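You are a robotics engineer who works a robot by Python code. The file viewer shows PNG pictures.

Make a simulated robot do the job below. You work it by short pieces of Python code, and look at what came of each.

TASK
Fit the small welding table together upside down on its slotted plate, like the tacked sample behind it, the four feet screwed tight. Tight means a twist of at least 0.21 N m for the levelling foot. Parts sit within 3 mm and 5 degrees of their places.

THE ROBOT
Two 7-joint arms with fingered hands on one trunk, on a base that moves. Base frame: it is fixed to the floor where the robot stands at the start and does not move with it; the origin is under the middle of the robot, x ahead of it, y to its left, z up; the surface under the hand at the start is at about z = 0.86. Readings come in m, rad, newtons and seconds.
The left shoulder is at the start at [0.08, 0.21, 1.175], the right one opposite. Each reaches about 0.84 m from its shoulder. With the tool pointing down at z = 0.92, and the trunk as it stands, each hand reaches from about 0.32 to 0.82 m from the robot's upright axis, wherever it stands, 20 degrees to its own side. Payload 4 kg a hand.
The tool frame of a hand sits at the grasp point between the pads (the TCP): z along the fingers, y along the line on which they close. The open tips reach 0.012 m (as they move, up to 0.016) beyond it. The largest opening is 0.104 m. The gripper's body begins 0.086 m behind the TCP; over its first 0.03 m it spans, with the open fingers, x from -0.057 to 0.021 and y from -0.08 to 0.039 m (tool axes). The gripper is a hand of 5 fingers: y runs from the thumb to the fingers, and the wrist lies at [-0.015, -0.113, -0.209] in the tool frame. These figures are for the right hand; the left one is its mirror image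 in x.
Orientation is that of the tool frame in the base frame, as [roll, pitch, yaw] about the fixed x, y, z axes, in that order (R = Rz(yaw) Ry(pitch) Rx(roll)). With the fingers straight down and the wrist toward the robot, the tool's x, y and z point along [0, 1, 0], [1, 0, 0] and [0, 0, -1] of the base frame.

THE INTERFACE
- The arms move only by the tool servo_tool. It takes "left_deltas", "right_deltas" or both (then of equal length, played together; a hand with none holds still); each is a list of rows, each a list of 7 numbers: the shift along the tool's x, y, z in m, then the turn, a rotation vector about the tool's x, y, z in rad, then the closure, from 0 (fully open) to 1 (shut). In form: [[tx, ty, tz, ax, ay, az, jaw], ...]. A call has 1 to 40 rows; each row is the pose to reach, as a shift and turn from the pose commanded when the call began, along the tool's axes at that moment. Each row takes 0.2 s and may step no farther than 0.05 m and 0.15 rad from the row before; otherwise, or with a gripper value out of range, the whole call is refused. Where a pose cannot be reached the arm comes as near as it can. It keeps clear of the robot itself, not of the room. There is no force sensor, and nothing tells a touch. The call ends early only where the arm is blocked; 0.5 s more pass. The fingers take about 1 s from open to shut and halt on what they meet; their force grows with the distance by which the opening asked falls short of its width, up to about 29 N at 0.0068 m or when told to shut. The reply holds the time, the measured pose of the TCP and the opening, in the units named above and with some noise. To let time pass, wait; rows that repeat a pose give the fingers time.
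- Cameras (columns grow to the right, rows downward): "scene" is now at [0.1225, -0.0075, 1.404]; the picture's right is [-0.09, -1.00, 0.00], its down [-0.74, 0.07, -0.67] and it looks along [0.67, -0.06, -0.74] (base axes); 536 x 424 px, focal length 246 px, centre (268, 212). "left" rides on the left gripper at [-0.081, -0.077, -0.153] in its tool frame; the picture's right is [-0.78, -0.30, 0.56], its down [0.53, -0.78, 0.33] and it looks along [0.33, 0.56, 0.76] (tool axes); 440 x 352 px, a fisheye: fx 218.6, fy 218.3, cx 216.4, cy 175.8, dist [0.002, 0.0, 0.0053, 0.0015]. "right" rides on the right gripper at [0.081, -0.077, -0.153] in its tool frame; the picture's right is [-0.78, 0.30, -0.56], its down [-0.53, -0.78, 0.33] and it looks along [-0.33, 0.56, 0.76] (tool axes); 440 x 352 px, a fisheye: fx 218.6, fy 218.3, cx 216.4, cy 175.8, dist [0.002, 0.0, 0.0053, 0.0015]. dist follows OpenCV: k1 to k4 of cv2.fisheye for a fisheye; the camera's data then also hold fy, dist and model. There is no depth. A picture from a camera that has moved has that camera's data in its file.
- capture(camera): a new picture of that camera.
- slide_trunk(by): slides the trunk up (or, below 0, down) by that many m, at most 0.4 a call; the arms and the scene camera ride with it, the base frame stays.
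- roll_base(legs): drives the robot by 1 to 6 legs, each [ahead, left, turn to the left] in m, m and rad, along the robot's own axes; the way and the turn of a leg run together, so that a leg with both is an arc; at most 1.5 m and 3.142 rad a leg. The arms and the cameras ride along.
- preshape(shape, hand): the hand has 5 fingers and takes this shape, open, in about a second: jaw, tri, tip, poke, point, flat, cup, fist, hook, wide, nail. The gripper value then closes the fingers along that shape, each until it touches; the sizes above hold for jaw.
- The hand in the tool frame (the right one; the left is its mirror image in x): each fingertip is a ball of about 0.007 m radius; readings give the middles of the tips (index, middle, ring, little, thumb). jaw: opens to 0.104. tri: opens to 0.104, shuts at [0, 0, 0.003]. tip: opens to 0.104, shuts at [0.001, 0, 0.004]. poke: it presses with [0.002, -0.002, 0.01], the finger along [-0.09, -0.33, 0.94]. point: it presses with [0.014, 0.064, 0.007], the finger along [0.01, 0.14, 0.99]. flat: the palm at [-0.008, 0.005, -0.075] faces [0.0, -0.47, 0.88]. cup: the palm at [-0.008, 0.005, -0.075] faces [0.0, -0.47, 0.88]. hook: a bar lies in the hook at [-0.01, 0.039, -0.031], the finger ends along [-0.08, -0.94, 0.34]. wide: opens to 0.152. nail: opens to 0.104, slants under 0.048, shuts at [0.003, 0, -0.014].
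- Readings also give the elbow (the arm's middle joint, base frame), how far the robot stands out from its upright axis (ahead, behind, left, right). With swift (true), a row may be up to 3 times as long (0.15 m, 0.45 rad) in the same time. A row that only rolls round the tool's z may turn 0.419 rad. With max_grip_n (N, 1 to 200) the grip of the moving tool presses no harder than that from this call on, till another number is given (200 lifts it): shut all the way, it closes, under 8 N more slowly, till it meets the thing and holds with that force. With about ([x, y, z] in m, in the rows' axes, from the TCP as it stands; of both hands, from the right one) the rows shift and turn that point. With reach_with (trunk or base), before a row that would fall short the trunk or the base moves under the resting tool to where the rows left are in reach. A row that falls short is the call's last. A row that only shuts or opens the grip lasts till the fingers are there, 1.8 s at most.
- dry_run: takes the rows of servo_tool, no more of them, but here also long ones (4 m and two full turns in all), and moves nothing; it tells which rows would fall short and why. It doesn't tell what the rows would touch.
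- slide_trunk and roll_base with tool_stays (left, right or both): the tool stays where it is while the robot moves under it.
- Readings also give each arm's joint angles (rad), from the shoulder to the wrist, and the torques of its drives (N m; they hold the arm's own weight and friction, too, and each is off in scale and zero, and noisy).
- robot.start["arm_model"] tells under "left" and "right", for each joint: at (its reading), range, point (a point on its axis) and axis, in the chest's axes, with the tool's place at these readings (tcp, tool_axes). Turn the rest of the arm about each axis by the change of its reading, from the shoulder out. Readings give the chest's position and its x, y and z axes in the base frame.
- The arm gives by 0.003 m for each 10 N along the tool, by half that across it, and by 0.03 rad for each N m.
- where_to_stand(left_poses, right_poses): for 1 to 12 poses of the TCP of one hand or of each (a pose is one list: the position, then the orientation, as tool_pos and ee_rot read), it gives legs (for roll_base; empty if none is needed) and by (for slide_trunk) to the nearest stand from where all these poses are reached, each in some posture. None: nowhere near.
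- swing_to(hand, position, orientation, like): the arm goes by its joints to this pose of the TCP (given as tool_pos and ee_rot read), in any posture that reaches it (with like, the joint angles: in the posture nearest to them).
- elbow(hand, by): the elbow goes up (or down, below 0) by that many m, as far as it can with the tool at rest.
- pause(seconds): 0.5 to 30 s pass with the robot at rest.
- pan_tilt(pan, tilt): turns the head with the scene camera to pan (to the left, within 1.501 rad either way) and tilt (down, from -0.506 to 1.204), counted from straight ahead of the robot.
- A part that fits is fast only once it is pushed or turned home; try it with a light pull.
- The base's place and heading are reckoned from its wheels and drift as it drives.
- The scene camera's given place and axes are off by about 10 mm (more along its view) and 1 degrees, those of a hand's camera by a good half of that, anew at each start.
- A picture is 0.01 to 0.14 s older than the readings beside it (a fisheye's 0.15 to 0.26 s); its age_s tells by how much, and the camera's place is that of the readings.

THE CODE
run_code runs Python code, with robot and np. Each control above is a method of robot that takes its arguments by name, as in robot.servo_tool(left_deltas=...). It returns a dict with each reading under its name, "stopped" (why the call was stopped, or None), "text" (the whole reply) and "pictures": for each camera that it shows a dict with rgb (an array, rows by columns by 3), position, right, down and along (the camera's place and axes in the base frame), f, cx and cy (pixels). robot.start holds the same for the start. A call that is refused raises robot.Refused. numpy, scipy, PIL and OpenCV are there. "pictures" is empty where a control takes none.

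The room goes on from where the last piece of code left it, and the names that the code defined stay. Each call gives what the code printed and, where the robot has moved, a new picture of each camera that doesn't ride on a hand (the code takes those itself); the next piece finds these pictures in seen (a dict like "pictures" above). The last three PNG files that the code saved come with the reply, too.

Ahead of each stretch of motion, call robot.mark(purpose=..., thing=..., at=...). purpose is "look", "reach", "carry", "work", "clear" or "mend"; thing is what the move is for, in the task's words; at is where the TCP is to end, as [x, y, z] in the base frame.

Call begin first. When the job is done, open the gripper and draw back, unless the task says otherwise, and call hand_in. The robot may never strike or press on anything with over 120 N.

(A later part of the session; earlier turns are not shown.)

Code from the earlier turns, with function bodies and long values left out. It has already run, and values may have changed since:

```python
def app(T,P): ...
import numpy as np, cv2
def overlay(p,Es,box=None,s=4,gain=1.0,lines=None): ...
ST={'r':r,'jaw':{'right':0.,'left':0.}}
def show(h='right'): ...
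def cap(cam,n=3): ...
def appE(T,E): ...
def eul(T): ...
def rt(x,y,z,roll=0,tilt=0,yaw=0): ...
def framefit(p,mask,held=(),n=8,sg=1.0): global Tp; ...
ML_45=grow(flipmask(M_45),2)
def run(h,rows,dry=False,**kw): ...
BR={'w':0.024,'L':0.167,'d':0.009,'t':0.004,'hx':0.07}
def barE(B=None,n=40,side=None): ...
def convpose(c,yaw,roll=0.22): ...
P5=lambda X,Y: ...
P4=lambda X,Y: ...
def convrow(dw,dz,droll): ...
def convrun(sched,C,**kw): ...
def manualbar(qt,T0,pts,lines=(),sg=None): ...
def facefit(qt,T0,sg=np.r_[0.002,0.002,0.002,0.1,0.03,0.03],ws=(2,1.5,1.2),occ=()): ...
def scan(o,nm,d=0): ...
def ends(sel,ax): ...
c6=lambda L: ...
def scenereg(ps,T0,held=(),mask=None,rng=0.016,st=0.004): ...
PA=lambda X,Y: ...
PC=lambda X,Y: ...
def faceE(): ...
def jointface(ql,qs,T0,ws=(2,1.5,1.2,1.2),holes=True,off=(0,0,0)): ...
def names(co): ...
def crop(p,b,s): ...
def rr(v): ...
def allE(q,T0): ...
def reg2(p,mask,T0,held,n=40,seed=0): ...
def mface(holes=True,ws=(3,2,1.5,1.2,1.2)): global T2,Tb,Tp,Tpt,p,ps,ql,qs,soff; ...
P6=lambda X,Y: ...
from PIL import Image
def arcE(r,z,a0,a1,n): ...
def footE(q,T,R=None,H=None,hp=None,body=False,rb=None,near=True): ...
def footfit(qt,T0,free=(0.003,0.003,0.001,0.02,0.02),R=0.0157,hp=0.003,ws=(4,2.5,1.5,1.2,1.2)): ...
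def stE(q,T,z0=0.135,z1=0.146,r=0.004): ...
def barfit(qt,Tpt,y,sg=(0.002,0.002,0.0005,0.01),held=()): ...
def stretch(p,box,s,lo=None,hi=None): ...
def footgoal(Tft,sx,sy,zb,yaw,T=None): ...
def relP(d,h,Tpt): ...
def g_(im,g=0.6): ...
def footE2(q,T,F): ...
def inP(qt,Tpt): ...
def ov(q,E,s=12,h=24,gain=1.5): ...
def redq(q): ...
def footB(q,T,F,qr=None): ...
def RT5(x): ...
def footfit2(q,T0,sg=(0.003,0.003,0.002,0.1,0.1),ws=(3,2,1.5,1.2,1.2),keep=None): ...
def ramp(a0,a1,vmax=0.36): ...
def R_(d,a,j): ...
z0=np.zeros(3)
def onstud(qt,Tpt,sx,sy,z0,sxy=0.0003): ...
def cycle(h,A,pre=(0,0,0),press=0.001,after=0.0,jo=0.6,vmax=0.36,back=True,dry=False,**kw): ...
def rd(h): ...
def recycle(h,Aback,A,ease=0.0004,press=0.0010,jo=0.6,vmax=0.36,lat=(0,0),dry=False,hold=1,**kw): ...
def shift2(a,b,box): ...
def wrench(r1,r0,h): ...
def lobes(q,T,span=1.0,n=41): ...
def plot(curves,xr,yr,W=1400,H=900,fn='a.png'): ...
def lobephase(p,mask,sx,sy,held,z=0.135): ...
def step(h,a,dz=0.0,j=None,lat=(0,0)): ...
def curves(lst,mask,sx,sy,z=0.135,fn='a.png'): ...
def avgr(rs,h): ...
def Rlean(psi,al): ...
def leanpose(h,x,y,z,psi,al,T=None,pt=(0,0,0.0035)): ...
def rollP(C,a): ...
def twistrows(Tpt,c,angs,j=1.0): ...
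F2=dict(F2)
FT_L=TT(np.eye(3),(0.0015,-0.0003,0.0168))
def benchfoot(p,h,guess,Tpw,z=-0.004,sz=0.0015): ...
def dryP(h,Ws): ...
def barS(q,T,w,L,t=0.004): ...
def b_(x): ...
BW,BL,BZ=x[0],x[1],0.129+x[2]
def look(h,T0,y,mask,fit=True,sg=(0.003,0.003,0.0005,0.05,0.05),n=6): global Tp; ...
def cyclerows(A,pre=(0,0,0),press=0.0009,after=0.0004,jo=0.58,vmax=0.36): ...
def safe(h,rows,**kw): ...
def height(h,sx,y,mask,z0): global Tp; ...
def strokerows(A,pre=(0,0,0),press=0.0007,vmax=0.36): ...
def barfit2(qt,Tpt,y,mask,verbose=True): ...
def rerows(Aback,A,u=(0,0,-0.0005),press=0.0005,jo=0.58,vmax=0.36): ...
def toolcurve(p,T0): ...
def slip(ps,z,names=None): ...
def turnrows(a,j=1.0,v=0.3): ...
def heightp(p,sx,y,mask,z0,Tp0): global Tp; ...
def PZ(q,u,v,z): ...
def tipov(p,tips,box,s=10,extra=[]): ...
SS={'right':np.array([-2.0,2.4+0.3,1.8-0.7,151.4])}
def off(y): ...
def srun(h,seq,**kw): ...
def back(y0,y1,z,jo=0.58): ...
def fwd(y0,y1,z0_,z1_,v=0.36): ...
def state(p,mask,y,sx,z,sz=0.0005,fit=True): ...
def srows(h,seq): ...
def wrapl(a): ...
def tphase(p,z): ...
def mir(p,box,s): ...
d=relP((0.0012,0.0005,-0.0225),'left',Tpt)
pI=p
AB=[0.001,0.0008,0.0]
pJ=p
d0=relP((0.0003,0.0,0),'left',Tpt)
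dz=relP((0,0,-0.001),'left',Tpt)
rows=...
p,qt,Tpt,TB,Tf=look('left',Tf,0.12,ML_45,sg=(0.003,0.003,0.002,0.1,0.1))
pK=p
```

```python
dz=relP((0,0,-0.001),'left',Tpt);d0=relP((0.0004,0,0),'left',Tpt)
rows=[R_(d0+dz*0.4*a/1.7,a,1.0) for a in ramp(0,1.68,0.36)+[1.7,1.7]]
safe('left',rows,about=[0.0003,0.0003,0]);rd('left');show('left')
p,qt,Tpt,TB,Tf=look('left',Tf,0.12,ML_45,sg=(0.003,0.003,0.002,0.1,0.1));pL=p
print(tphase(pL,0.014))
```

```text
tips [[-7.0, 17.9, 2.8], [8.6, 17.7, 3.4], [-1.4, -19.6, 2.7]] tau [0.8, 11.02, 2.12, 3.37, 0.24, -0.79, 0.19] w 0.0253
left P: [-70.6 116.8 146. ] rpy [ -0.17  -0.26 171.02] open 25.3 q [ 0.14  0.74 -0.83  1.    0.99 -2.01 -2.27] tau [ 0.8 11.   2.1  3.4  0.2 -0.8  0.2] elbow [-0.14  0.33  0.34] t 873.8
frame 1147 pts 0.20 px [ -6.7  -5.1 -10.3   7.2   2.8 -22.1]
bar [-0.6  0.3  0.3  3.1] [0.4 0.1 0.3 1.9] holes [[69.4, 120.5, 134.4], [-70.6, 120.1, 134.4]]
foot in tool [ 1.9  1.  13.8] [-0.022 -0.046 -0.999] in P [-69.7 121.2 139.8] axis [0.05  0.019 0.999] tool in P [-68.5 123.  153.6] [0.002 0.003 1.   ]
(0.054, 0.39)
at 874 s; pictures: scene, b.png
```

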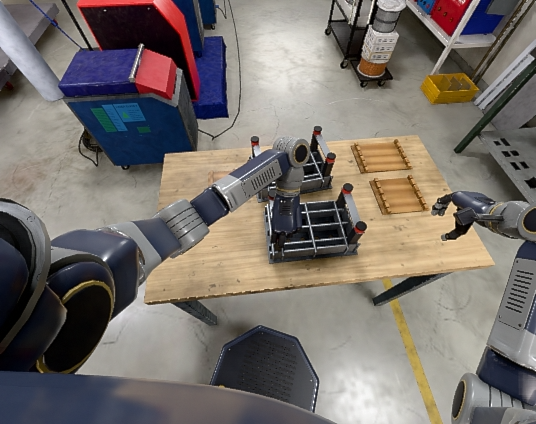

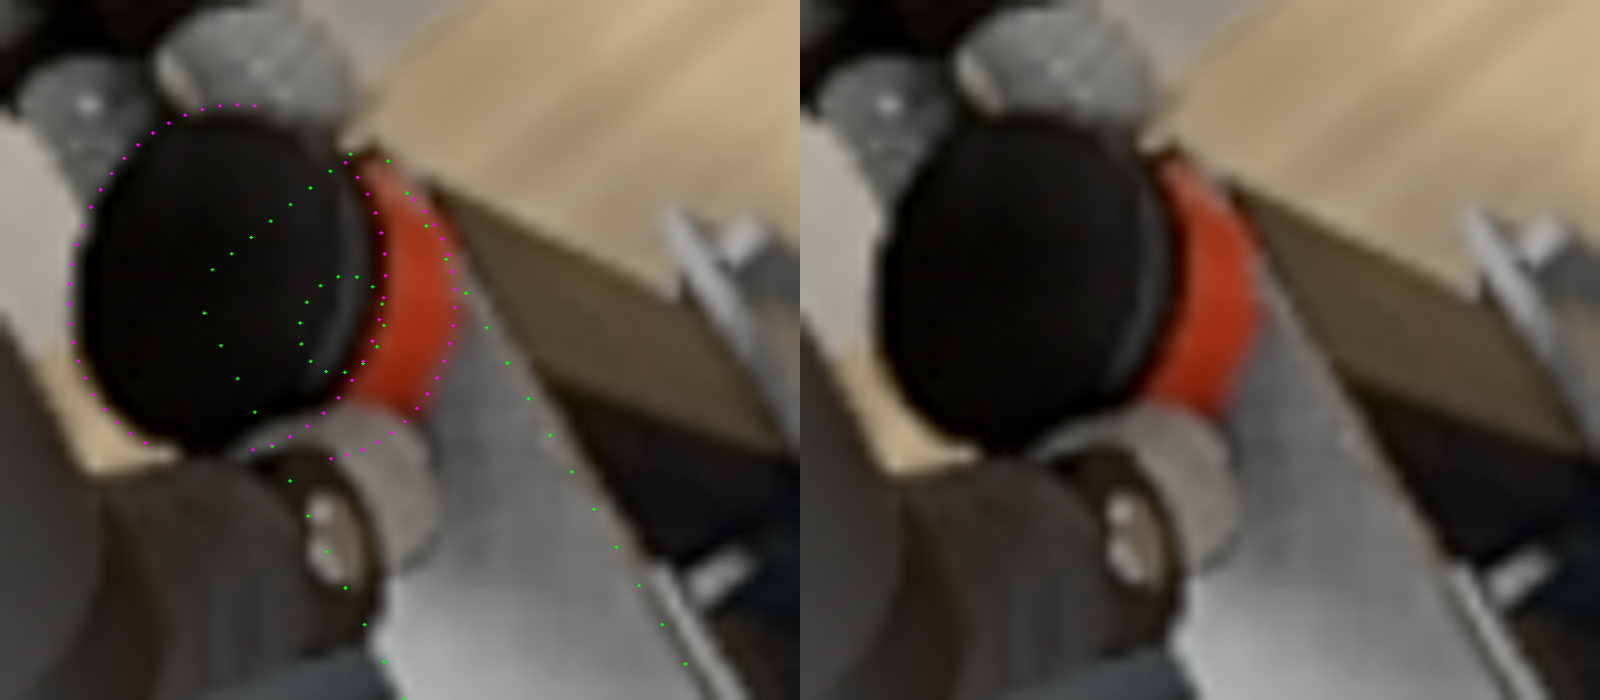

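```python
YW=[-3.3,-1.6,-0.1,0.5];OX=[-1.5,-1.0,0.2,0.6];OY=[-1.0,-0.5,-0.2,0.0];OZ=[0]*4
SS['left']=np.array([-3.3,0,0,152.5])
srun('left',[(-3.3,154.0,1.0,1.0,0.7),(-3.3,154.5,0.58,0.5,0.3)]+back(-3.3,0.5,157.0));rd('left')
pM=cap('left',6);q,Tpt,TB,T=state(pM,ML_45,0.12,-0.07,0.139,sz=0.003)
Image.fromarray(g_(overlay(q,[appE(TB,barE(dict(BR,w=BW,L=BL))),footE2(q,T,F2)],(180,175,270,260),9,1.0),0.7)).save('b.png')
```

```text
tips [[-8.4, 28.4, 3.8], [9.0, 29.8, 4.5], [-0.1, -30.2, 3.4]] tau [0.74, -5.15, -2.59, 5.12, -0.86, 0.26, 0.18] w 0.0438
frame 1581 pts 0.24 px [-1.7 -4.7 -7.3 -4.5  3.6 -2.2]
bar [ 0.6  0.3  0.2 13.6] [0.6 0.2 0.4 2.7] holes [[70.6, 121.3, 134.3], [-69.3, 119.4, 134.3]]
foot [-72.1 118.9 139.2] in tool [ 0.3 -2.7 16.6] tool [-69.7 119.8 155.8]
at 878 s; pictures: scene, b.png
```

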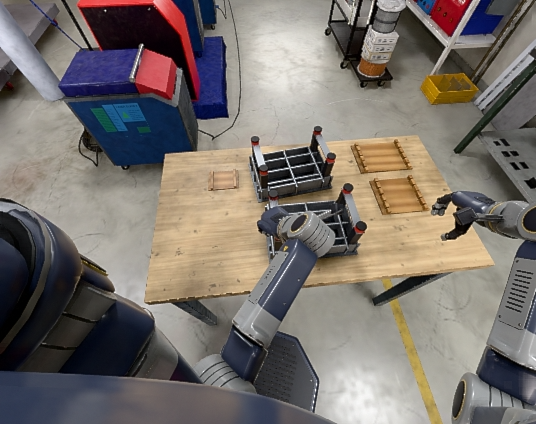

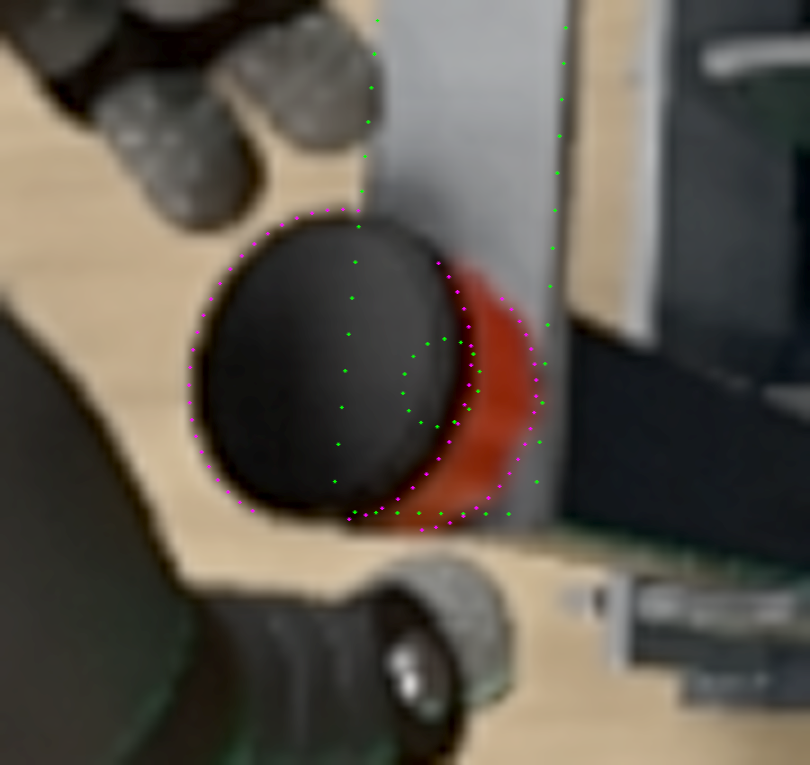

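```python
show('left')
OX=[-1.5,-1.0,0.4,1.0];OY=[-1.0,-0.5,-0.5,-0.8]
f=fwd(0.5,-3.1,157.8,156.2);f[0]=f[0]+(-1.2,-0.9);f[1]=f[1]+(-0.5,-0.4)
srun('left',[(0.5,158.3,0.62,-1.9,-1.4),(0.5,158.3,1.0,-1.9,-1.4)]+f);rd('left');show('left')
pN2=cap('left',4);state(pN2,ML_45,0.12,-0.07,0.1383,sz=0.002)
srun('left',[(-3.1,156.6,0.58)]+back(-3.1,0.5,157.6));rd('left');show('left')
pO2=cap('left',6);state(pO2,ML_45,0.12,-0.07,0.1383,sz=0.003)
Image.fromarray(np.hstack([g_(crop(p,(180,175,270,260),6),0.6) for p in (pM,pN2,pO2)])).save('a.png')
```

```text
left P: [-71.6 116.4 149.6] rpy [-0.17 -0.15 28.58] open 43.8 q [ 1.41 -0.5  -1.73  1.61 -1.09 -1.42  1.18] tau [ 0.7 -5.2 -2.6  5.1 -0.9  0.3  0.2] elbow [-0.42  0.26  0.31] t 878.3
tips [[-9.2, 18.0, 4.2], [7.8, 19.3, 3.8], [0.6, -20.2, 3.5]] tau [0.15, 11.42, 2.52, 3.99, 0.8, -0.55, 0.07] w 0.0245
left P: [-71.9 115.2 148.8] rpy [   0.29    0.03 -177.64] open 24.5 q [ 0.29  0.78 -1.05  1.07  1.22 -1.86 -2.06] tau [ 0.2 11.4  2.5  4.   0.8 -0.6  0.1] elbow [-0.12  0.36  0.36] t 882.4
frame 1318 pts 0.23 px [ -5.5  -6.4  -8.2   5.9   2.2 -27. ]
bar [ 0.6 -1.1  0.4 13.9] [0.4 0.2 0.4 2.1] holes [[70.6, 119.9, 134.5], [-69.4, 117.9, 134.5]]
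foot [-69.2 119.6 139.1] in tool [ 1.8  0.  15.8] tool [-69.4 121.5 154.9]
tips [[-8.9, 28.7, 4.6], [7.8, 28.9, 3.7], [0.1, -30.1, 3.1]] tau [1.02, -5.68, -2.49, 4.95, -0.76, 0.17, 0.14] w 0.0436
left P: [-70.4 116.1 149.9] rpy [ 0.   -0.32 28.7 ] open 43.6 q [ 1.4  -0.57 -1.65  1.6  -1.16 -1.35  1.15] tau [ 1.  -5.7 -2.5  5.  -0.8  0.2  0.1] elbow [-0.43  0.24  0.32] t 886.5
frame 1608 pts 0.26 px [-0.2 -1.2 -7.9 -3.8 -0.9  5.4]
bar [-0.7  0.5  0.  17.5] [0.7 0.2 0.4 2.5] holes [[69.3, 121.7, 134.1], [-70.7, 119.3, 134.1]]
foot [-72.  119.1 139. ] in tool [ 2.4 -2.9 18. ] tool [-68.4 118.2 157. ]
at 886 s; pictures: scene, a.png
```

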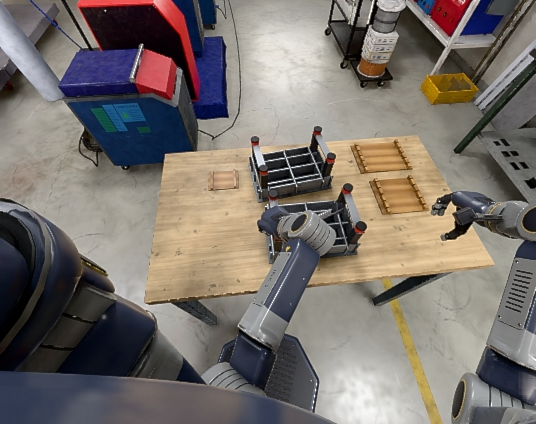

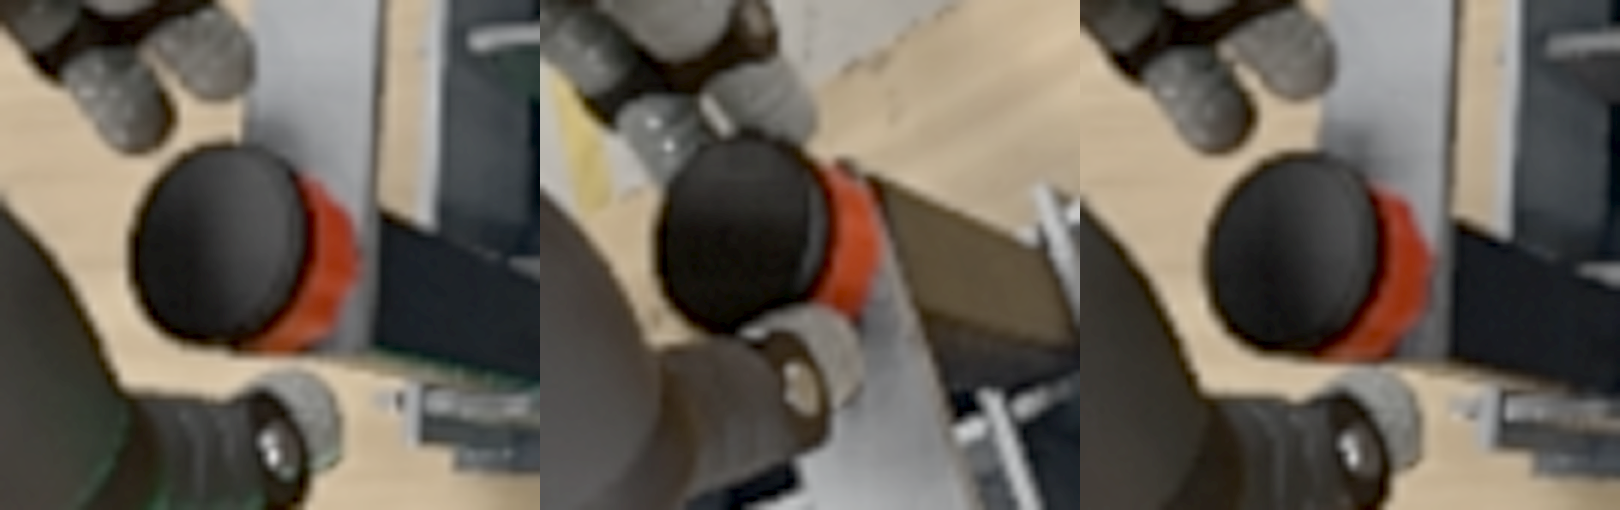

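```python
OX=[-1.8,-1.0,0.2,0.2];OY=[-1.0,-0.5,-0.5,-0.7]
def cyc(za,zb,ex,znext):
    f=fwd(0.5,-3.1,za-0.3,zb);f[0]=f[0]+(ex[0]*0.6,ex[1]*0.6);f[1]=f[1]+(ex[0]*0.25,ex[1]*0.25)
    b=back(-3.1,0.5,znext)
    for i,s in ((-1,1),(-2,1),(-3,0.7),(-4,0.3)): b[i]=b[i]+(ex[0]*s,ex[1]*s)
    srun('left',[(0.5,za,1.0)+ex]+f+[(-3.1,zb+0.5,0.58)]+b);rd('left')
srun('left',[(0.5,157.8,0.6,-1.9,-0.6)])
cyc(157.8,155.8,(-1.9,-0.6),157.2);cyc(157.2,155.2,(-1.9,-0.6),156.6)
pO3=cap('left',6);state(pO3,ML_45,0.12,-0.071,0.137,sz=0.003)
Image.fromarray(np.hstack([g_(crop(p,(180,175,270,260),6),0.6) for p in (pM,pO2,pO3)])).save('a.png')
```

```text
tips [[-9.1, 29.8, 4.6], [8.0, 28.7, 4.4], [0.4, -29.6, 2.8]] tau [0.11, -4.76, -2.55, 5.15, -0.84, 0.17, 0.04] w 0.0435
tips [[-8.5, 28.3, 3.6], [9.7, 28.4, 3.7], [1.7, -29.7, 3.1]] tau [0.69, -5.64, -2.48, 5.18, -0.79, 0.27, 0.07] w 0.0427
frame 1665 pts 0.23 px [-2.6 -3.3 -7.  -5.1  0.5 -2.1]
bar [ 0.1  0.3  0.1 20.2] [0.8 0.2 0.4 2.4] holes [[70.1, 121.7, 134.2], [-69.9, 118.9, 134.2]]
foot [-71.7 119.1 137.1] in tool [ 1.  -0.8 18.3] tool [-70.7 118.5 155.4]
at 903 s; pictures: scene, a.png
```

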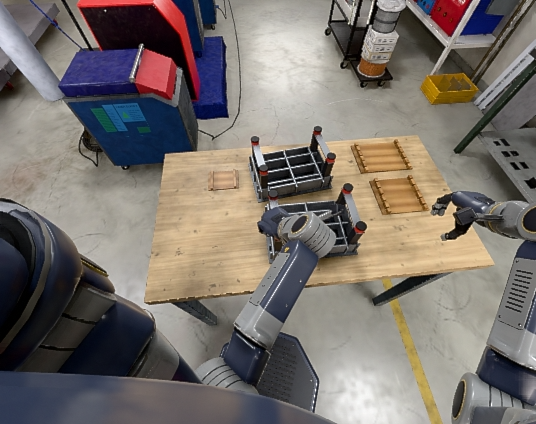

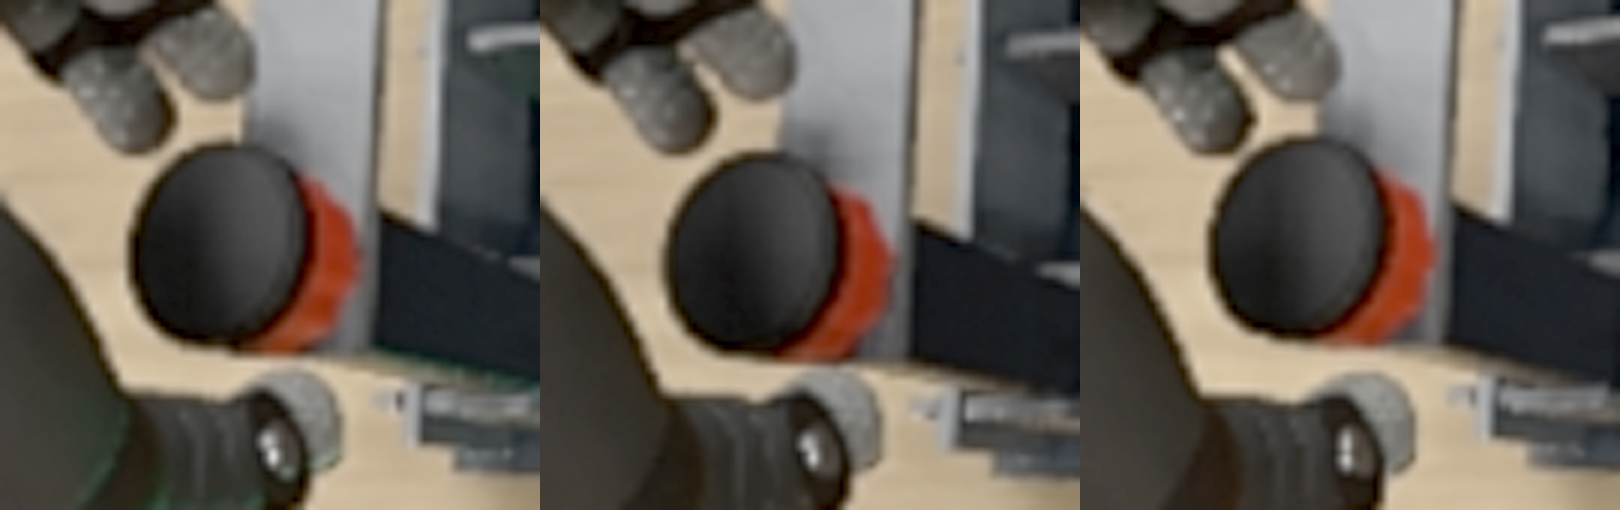

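```python
cyc(156.6,155.0,(-1.9,-0.6),156.3);cyc(156.3,155.0,(-1.9,-0.6),156.0)
pO4=cap('left',6);state(pO4,ML_45,0.12,-0.071,0.1355,sz=0.003)
Image.fromarray(np.hstack([g_(crop(p,(180,175,270,260),6),0.6) for p in (pM,pO3,pO4)])).save('a.png')
```

```text
tips [[-9.4, 29.1, 3.7], [9.7, 28.4, 3.7], [-0.8, -30.3, 3.0]] tau [0.16, -4.39, -2.36, 5.16, -0.83, 0.25, 0.06] w 0.0434
tips [[-9.4, 29.1, 3.7], [9.2, 27.5, 4.2], [-0.8, -30.3, 3.0]] tau [0.21, -4.89, -2.3, 5.09, -0.85, 0.2, 0.03] w 0.0443
frame 1608 pts 0.25 px [-1.8 -2.7 -6.8 -2.8 -1.3  1.6]
bar [-1.8  0.2 -0.2 20.5] [0.7 0.2 0.4 2.7] holes [[68.2, 121.6, 133.9], [-71.7, 118.7, 133.9]]
foot [-71.8 118.5 136.2] in tool [ 1.4 -0.3 18.9] tool [-71.  117.3 155.1]
at 919 s; pictures: scene, a.png
```

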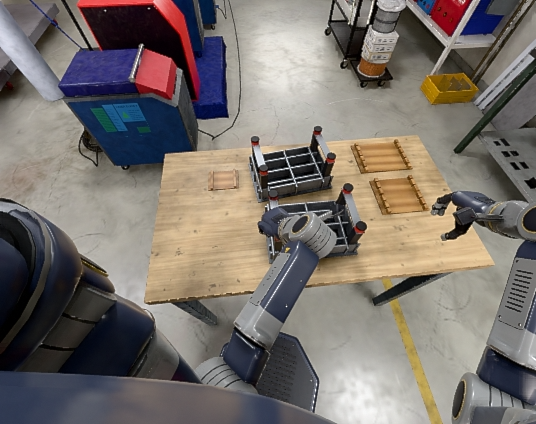

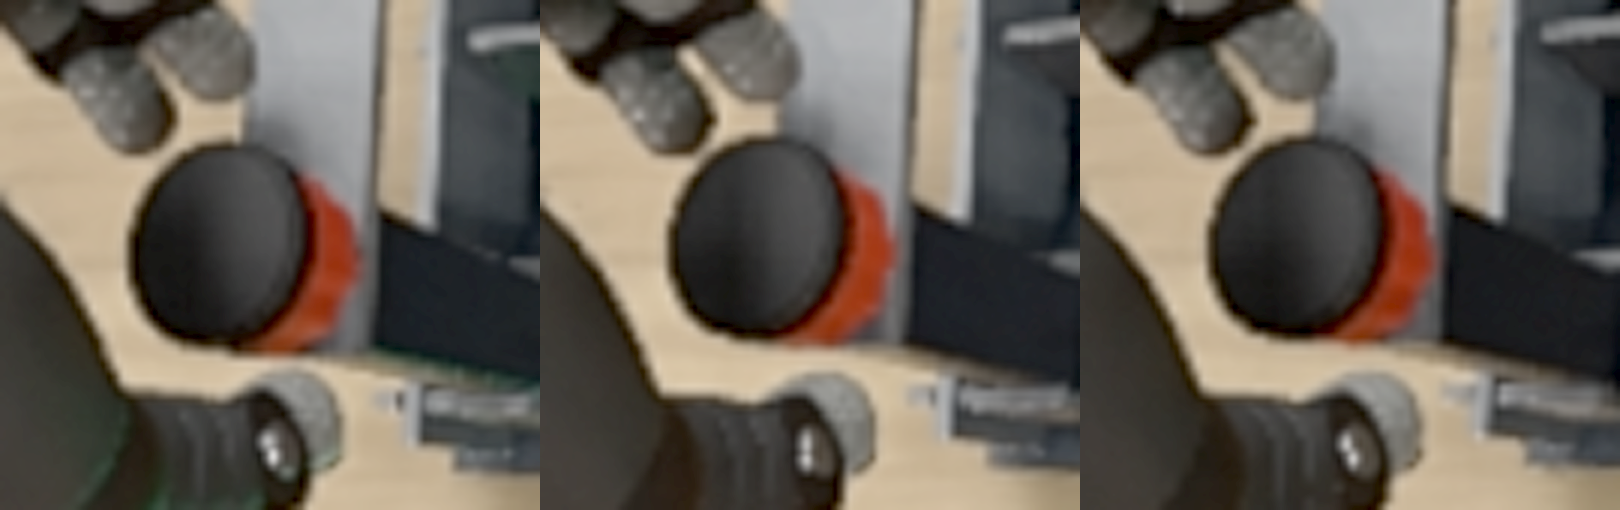

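```python
ex=(-1.9,-0.6)
f=fwd(0.5,-1.1,155.8,155.3);f[0]=f[0]+(ex[0]*0.6,ex[1]*0.6);f[1]=f[1]+(ex[0]*0.25,ex[1]*0.25)
srun('left',[(0.5,156.0,1.0)+ex]+f);rd('left')
c0=cap('left',5);ph0=tphase(c0,0.019);print(ph0);cs=[c0];y=-1.1;tx0=ST['r']['left_fingertips'][4][0]
if tx0>-0.0025:
  for k in range(2):
    srun('left',[(y-a,155.0,1.0) for a in (0.12,0.4,0.7,0.94,1.0)]);y-=1.0;rd('left')
    c=cap('left',5);cs.append(c);ph=tphase(c,0.019);sl=wrapl(ph[0]-ph0[0]);print('slip',round(sl,3),ph)
    if abs(sl)>0.14 or ST['r']['left_fingertips'][4][0]-tx0<-0.0025:break
slip(cs,0.019)
```

```text
tips [[-8.5, 19.0, 4.7], [7.2, 18.8, 3.5], [-0.9, -19.4, 3.1]] tau [0.2, 3.0, -0.46, 8.09, 0.78, 0.89, 0.18] w 0.0247
(0.096, 0.37)
tips [[-8.5, 19.0, 4.7], [7.2, 18.8, 3.5], [0.1, -21.1, 3.7]] tau [0.46, 7.25, 2.22, 6.5, 1.66, -0.24, 0.15] w 0.0247
slip 0.044 (0.14, 0.41)
tips [[-8.5, 19.0, 4.7], [7.2, 18.8, 3.5], [0.1, -21.1, 3.7]] tau [-0.67, 12.21, 3.19, 5.04, 1.61, -1.23, 0.15] w 0.025
slip 0.042 (0.138, 0.31)
foot in tool [ 1.4  0.9 18.7]
foot in tool [ 1.7  0.8 18.9]
foot in tool [ 1.5  0.4 18.8]
at 925 s; pictures: scene, a.png, b.png
```

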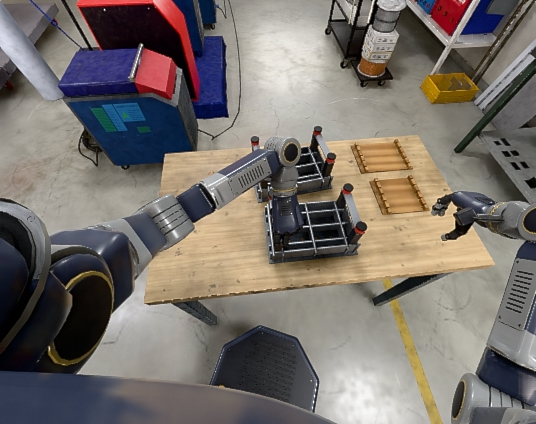

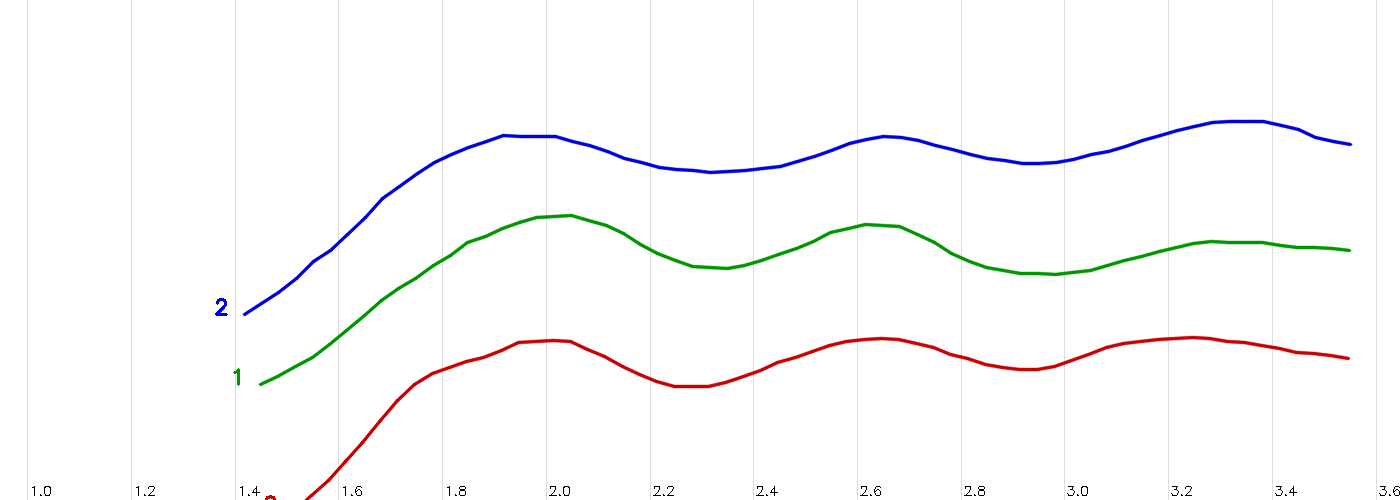

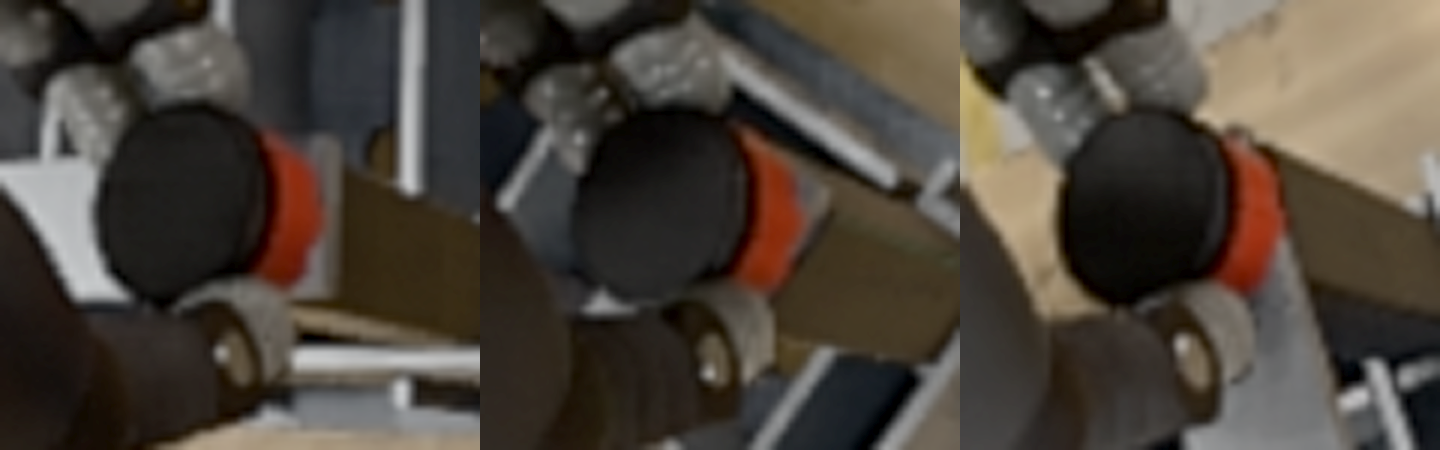

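```python
ex=(-1.2,-0.5);b=back(-3.1,0.3,155.6)
for i,s in ((-1,1),(-2,1),(-3,0.7),(-4,0.3)): b[i]=b[i]+(ex[0]*s,ex[1]*s)
srun('left',[(-3.1,155.3,0.58)]+b+[(0.3,155.6,1.0)+ex,(0.2,155.4,1.0,-0.6,-0.2),(-0.05,155.2,1.0),(-0.3,155.1,1.0),(-0.47,155.0,1.0),(-0.5,155.0,1.0)]);rd('left')
c0=cap('left',5);ph0=tphase(c0,0.0195);print(ph0);cs=[c0];y=-0.5;tx0=ST['r']['left_fingertips'][4][0]
if tx0>-0.0025:
  for k in range(5):
    srun('left',[(y-a,154.9,1.0) for a in (0.12,0.33,0.47,0.5)]);y-=0.5;rd('left')
    c=cap('left',5);cs.append(c);ph=tphase(c,0.0195);sl=wrapl(ph[0]-ph0[0]);print('slip',round(sl,3),ph)
    if abs(sl)>0.16 or ST['r']['left_fingertips'][4][0]-tx0<-0.0025:break
slip(cs[-4:],0.0195);print(y)
```

```text
tips [[-8.8, 18.3, 4.3], [8.4, 19.2, 4.6], [-1.1, -20.2, 2.1]] tau [1.48, 0.6, -0.39, 6.02, -0.51, 0.62, 0.06] w 0.0225
(-0.087, 0.25)
tips [[-8.9, 19.4, 4.3], [8.4, 19.2, 4.6], [-0.3, -20.6, 3.1]] tau [1.11, 1.8, 0.71, 5.1, -0.05, 0.09, -0.05] w 0.0226
slip 0.045 (-0.042, 0.32)
tips [[-8.7, 18.7, 4.0], [9.0, 18.0, 4.3], [-3.4, -20.9, 3.3]] tau [0.13, 4.06, 0.38, 4.94, 0.48, -0.26, -0.11] w 0.0224
slip 0.217 (0.13, 0.36)
foot in tool [ 1.4 -0.7 19.7]
foot in tool [ 1.1 -0.2 19.6]
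foot in tool [ 0.7 -0.3 19.5]
-1.5
at 934 s; pictures: scene, a.png, b.png
```

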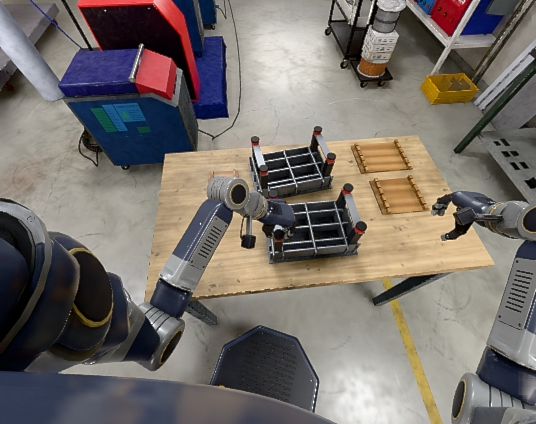

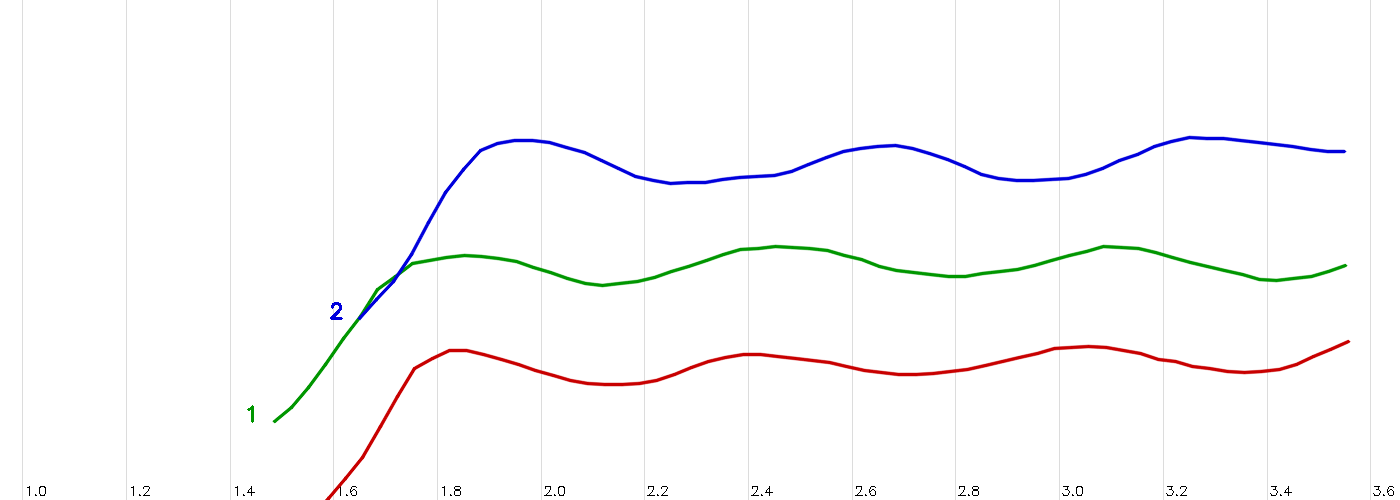

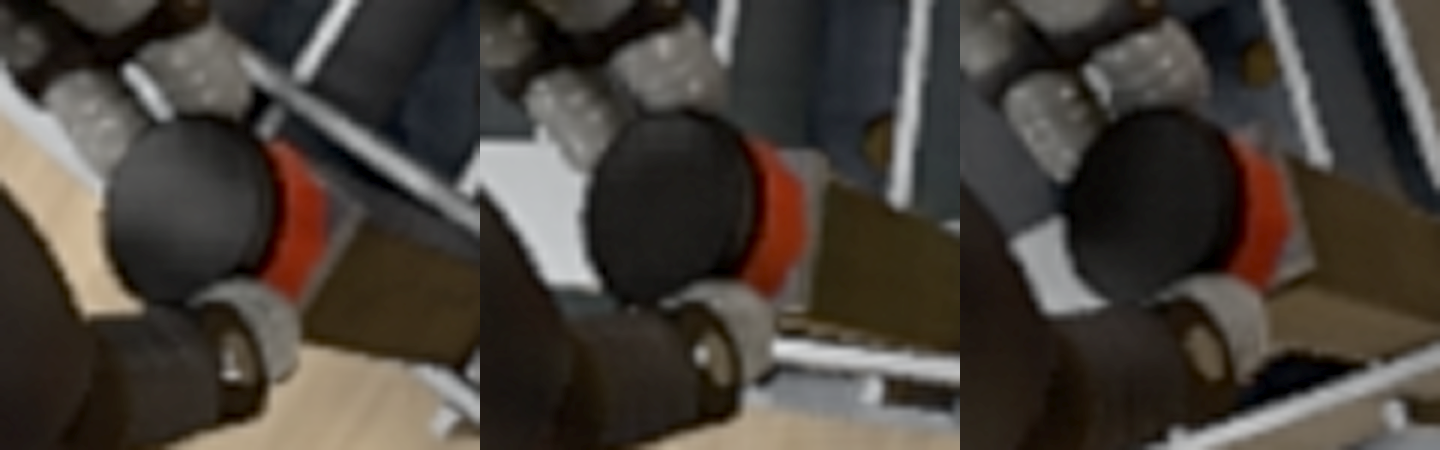

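```python
srun('left',[(-1.5,154.9,0.6),(-1.35,155.1,0.6),(-1.22,155.2,0.6),(-1.2,155.2,0.6),(-1.2,155.2,0.6)]);rd('left');r2=dict(ST['r'])
b1=cap('left',6);q,Tpt,TB,T=state(b1,ML_45,0.12,-0.07,0.134)
Image.fromarray(g_(overlay(q,[appE(TB,barE(dict(BR,w=BW,L=BL))),footE2(q,T,F2)],(180,175,270,260),9,1.0),0.6)).save('b.png')
curves([('tw',cs[-1]),('open',b1)],ML_45,-0.07,0.12,z=0.134)
```

```text
tips [[-7.7, 28.5, 4.1], [7.6, 28.4, 3.8], [0.6, -29.1, 3.1]] tau [1.02, 3.07, 0.09, 6.29, 0.49, 0.39, 0.05] w 0.0409
frame 1197 pts 0.38 px [-2.5 -3.5 -7.3 -3.3  0.5  0.5]
bar [ 1.1 -0.4  0.  15.6] [0.3 0.5 0.4 9. ] holes [[71.1, 120.6, 134.1], [-68.9, 118.5, 134.1]]
foot [-69.5 120.2 134.6] in tool [ 1.   0.5 19.2] tool [-70.7 120.2 153.8]
frame 1044 pts 0.33 px [ -6.8  -6.8  -7.2  -1.5   0.2 -41. ]
31 pts 0.18 px
bar [-0.6  0.6 -0.3  1.7] [0.3 0.2 0.4 2.5] holes [[69.4, 120.7, 132.7], [-70.6, 120.5, 132.7]]
tw foot [-69.4 120.1 134.1] in tool [ 0.9 -0.  20.2]
frame 1199 pts 0.37 px [-2.1 -4.2 -8.2 -8.2  3.6 -4.9]
17 pts 0.23 px
bar [ -1.4  -2.7   0.1 -24.5] [0.4 0.5 0.5 9. ] holes [[68.5, 115.6, 133.1], [-71.4, 119.0, 133.1]]
open foot [-69.8 119.5 134.3] in tool [ 2.   1.2 20.8]
at 936 s; pictures: scene, b.png, a.png
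```

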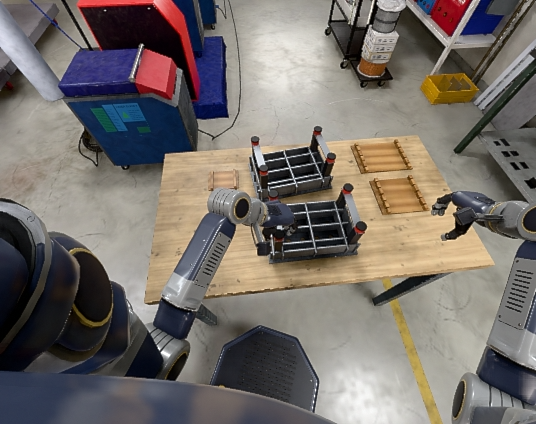

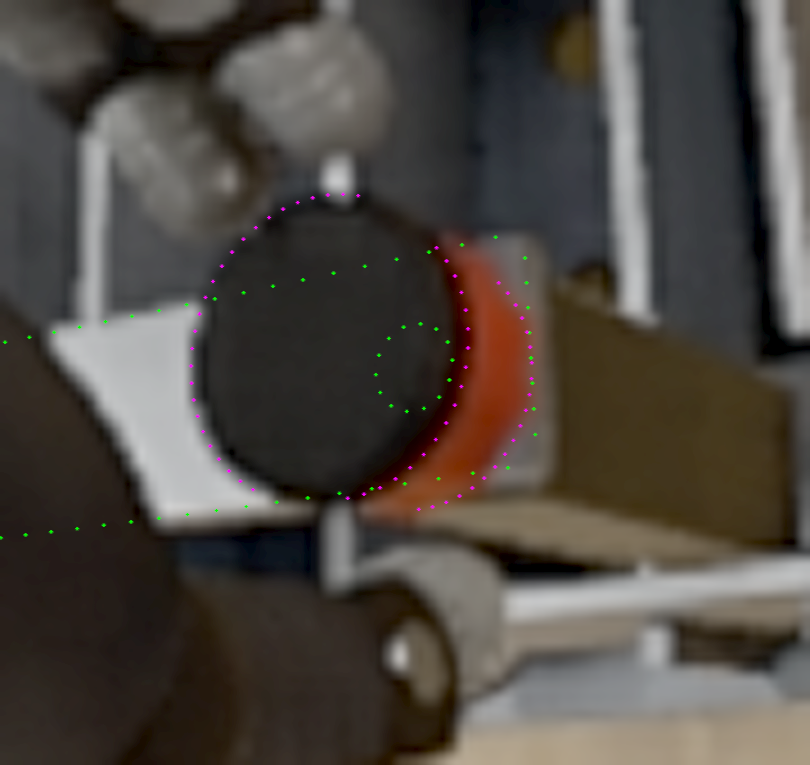

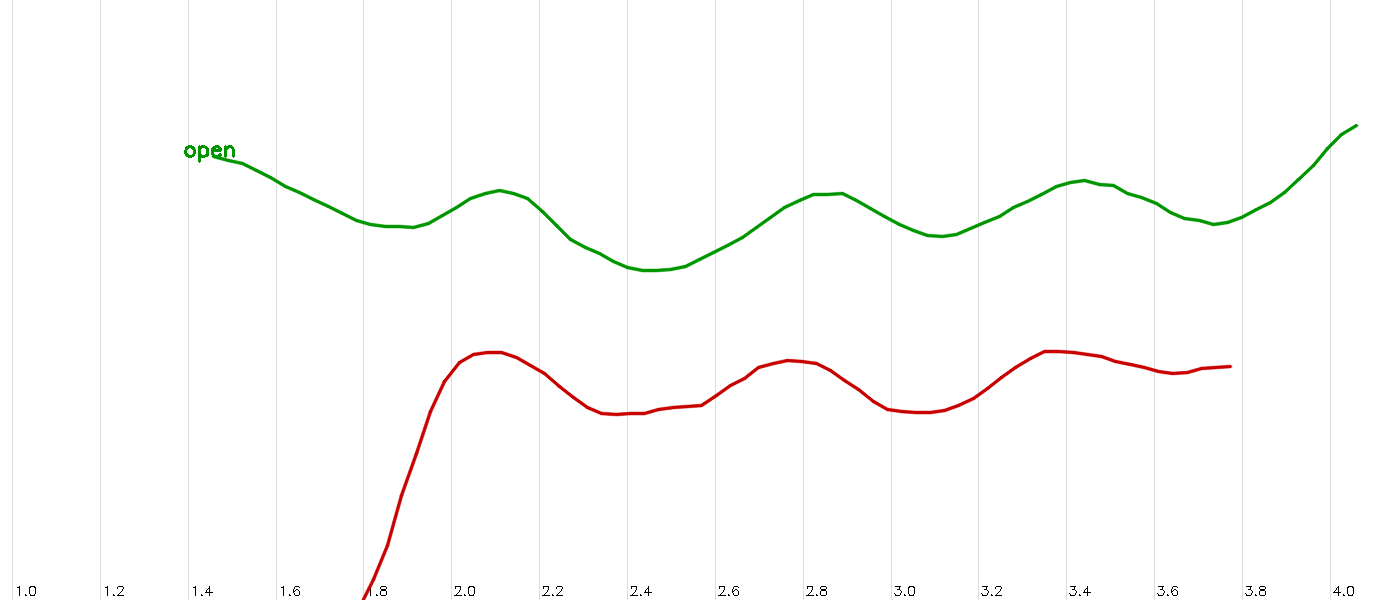

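```python
def curves2(lst,mask,sx,sy,z=0.134,fn='a.png'):
    cv=[]
    for i,(nm,p) in enumerate(lst):
        qt,Tpt,_=framefit(p,mask);qt['mask']=None;q=inP(qt,Tpt)
        T,s=footfit2(q,rt(sx,sy,z),sg=(0.004,0.004,0.0003,0.02,0.02),ws=(5,3,2,1.5,1.2));print(nm,'foot',eul(T)[:3],'in tool',(app(Tpt,T[:3,3])*1000).round(1))
        th,r=lobes(q,rt(*T[:3,3]),1.3,81);th=np.unwrap(th)
        if cv: th=th-2*np.pi*np.round((th.mean()-cv[0][1].mean())/(2*np.pi))
        cv.append((nm,th,r*1000+2*i))
    lo=min(c[1].min() for c in cv);hi=max(c[1].max() for c in cv);plot(cv,(lo-0.2,hi+0.1),(11,15+2*len(cv)),H=600,fn=fn)
u=(-0.0002,0.0006,0.0002)
run('left',[R_(u,0,0.63),R_(u,0,1.0),R_(u,0,1.0)],max_grip_n=22)
r0=dict(ST['r']);rd('left');d1=cap('left',6)
tips=np.array(r0['left_fingertips'])[[0,1,4]]*1000
ok=abs(tips[2,0])<3 and tips[2,1]<-15 and tips[0,1]>13 and tips[1,1]>13;print(ok)
if ok:
    safe('left',[R_(z0,a,1.0) for a in (0.14,0.3,0.42,0.45,0.45)])
    r1=dict(ST['r']);rd('left');d2=cap('left',6);wrench(r1,r0,'left')
    curves2([('open',b1),('grip',d1),('twist',d2)],ML_45,-0.07,0.12)
    Image.fromarray(np.hstack([g_(crop(p,(175,170,275,265),5),0.6) for p in (b1,d1,d2)])).save('b.png')
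```

```text
tips [[-9.2, 17.9, 3.9], [7.5, 19.4, 4.4], [-0.9, -19.5, 2.2]] tau [0.27, 4.3, -0.35, 8.27, 1.07, 1.16, 0.12] w 0.0226
True
tips [[-7.6, 18.0, 5.3], [8.9, 17.2, 4.0], [-6.1, -20.4, 2.6]] tau [-0.52, 4.51, 0.45, 8.09, 2.12, 0.0, 0.05] w 0.0224
F [-3.7  2.6  3.8] M [-0.15  0.19 -0.4 ] sdMz 0.09
frame 1200 pts 0.39 px [-2.4 -3.8 -7.8 -6.7  3.9 -1.4]
open foot [-69.4 119.7 134.3] in tool [ 1.7  1.  20.2]
frame 1180 pts 0.33 px [-1.4 -4.5 -7.  -7.1  6.8  2.3]
grip foot [-69.6 119.2 134.3] in tool [ 2.1  1.  18.6]
frame 987 pts 0.30 px [-2.3 -4.1 -7.8 -6.5  8.3  2.1]
twist foot [-69.  118.9 134.2] in tool [ 0.8  1.4 19.7]
at 940 s; pictures: scene, a.png, b.png
```

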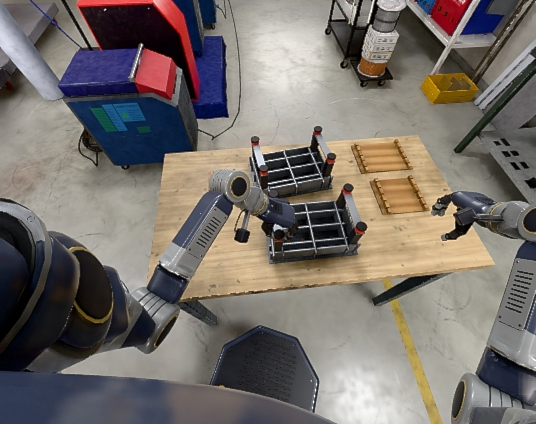

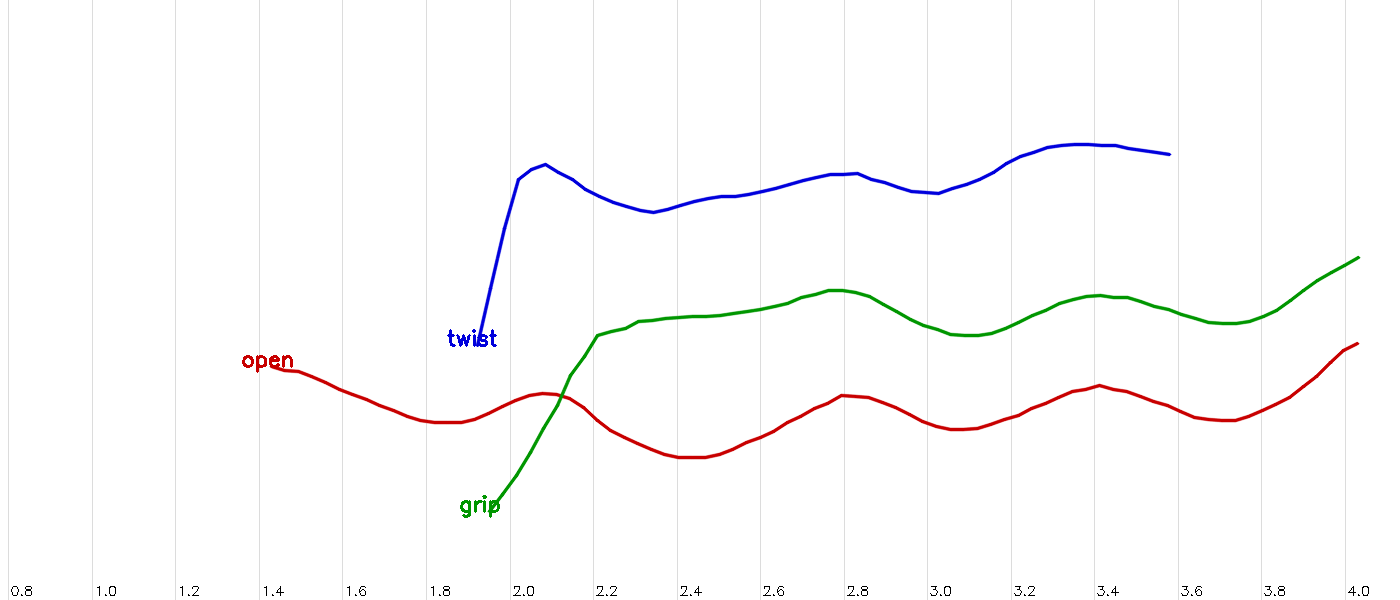

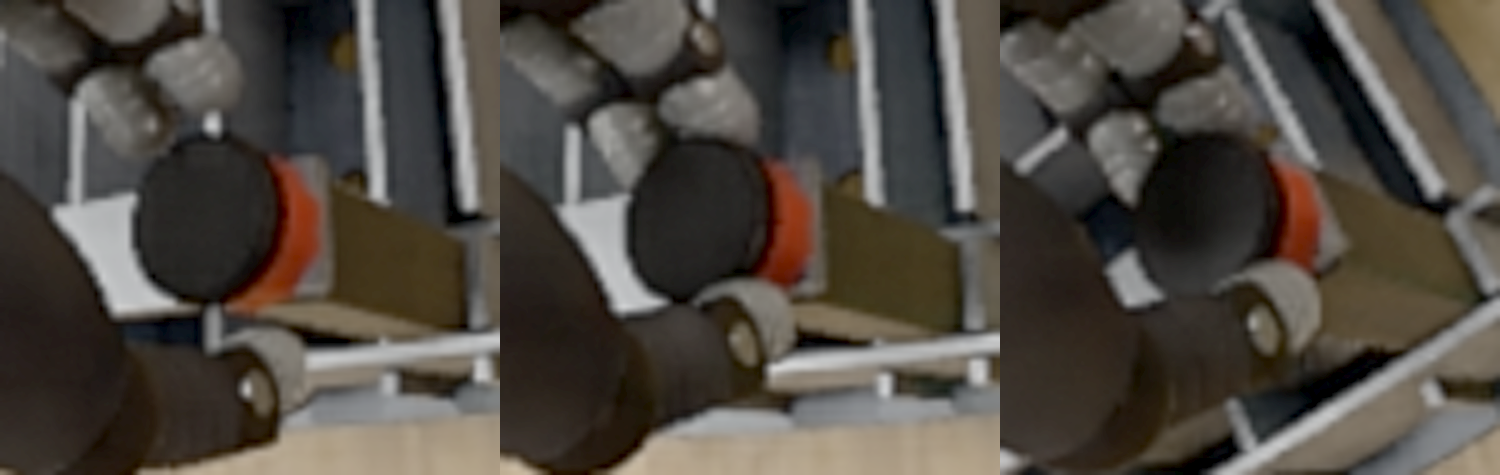

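```python
run('left',[R_(z0,0,0.62),R_(z0,-0.03,0.6),R_(z0,-0.03,0.6)]);rd('left');r2=dict(ST['r']);wrench(r1,r2,'left')
b2=cap('left',6);q,Tpt,TB,T=state(b2,ML_45,0.12,-0.07,0.134);ft=app(Tpt,T[:3,3])
u=ft-np.array([0.0018,0.0003,0.0198]);print(u*1000)
if np.abs(u).max()<0.002:
    u[2]=np.clip(u[2],-0.001,0.0005)
    run('left',[R_(u,0,0.63),R_(u,0,1.0),R_(u,0,1.0)],max_grip_n=28)
    r0=dict(ST['r']);rd('left');d3=cap('left',6)
    tips=np.array(r0['left_fingertips'])[[0,1,4]]*1000
    ok=abs(tips[2,0])<3 and tips[2,1]<-15 and tips[0,1]>13 and tips[1,1]>13 and tips[1,0]<12.5 and tips[0,0]>-12.5;print(ok)
    if ok:
        safe('left',[R_(z0,a,1.0) for a in (0.16,0.34,0.43,0.43)])
        r1=dict(ST['r']);rd('left');d4=cap('left',6);wrench(r1,r0,'left')
        curves2([('b1',b1),('open',b2),('twist',d4)],ML_45,-0.07,0.12)
        Image.fromarray(np.hstack([g_(crop(p,(175,170,275,265),5),0.6) for p in (b2,d3,d4)])).save('b.png')
```

```text
tips [[-8.9, 28.0, 3.5], [8.0, 27.8, 4.0], [0.7, -29.5, 2.4]] tau [0.98, 4.8, 1.16, 5.43, 0.64, 0.39, 0.04] w 0.0413
F [-3.8 -0.5  8.5] M [ 0.01 -0.01 -0.25] sdMz 0.09
frame 1034 pts 0.31 px [-1.6 -5.  -7.4 -5.5  8.3  3. ]
bar [ 0.2 -1.3  0.2 11.8] [0.2 0.2 0.3 3.7] holes [[70.2, 119.5, 134.3], [-69.8, 117.9, 134.3]]
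foot [-70.1 119.6 134.4] in tool [ 1.5  0.1 20.9] tool [-71.8 119.7 155.3]
[-0.2721 -0.2446  1.1371]
tips [[-8.6, 17.4, 2.6], [11.2, 19.1, 2.3], [-1.7, -18.3, 3.4]] tau [0.73, 6.37, 1.89, 8.32, 1.34, 1.07, 0.13] w 0.0223
True
tips [[-7.5, 19.7, 3.5], [10.0, 16.1, 3.9], [-6.3, -18.5, 3.3]] tau [-0.67, 7.84, 2.04, 7.2, 2.3, -0.69, 0.01] w 0.0214
F [-4.1  3.8  3.3] M [-0.05  0.24 -0.55] sdMz 0.09
frame 1201 pts 0.38 px [-2.5 -3.6 -7.5 -4.9  5.4 -0.2]
b1 foot [-69.8 119.9 134.2] in tool [ 1.4  0.7 19.6]
frame 1033 pts 0.31 px [-1.6 -5.  -7.3 -5.1  6.8  3. ]
open foot [-69.7 119.5 134.2] in tool [ 1.7  0.2 21.2]
frame 698 pts 0.27 px [-3.6 -6.1 -9.9 -1.8  5.8 -7.5]
twist foot [-68.7 117.6 134.2] in tool [ 1.8  2.6 19.5]
at 946 s; pictures: scene, a.png, b.png
```

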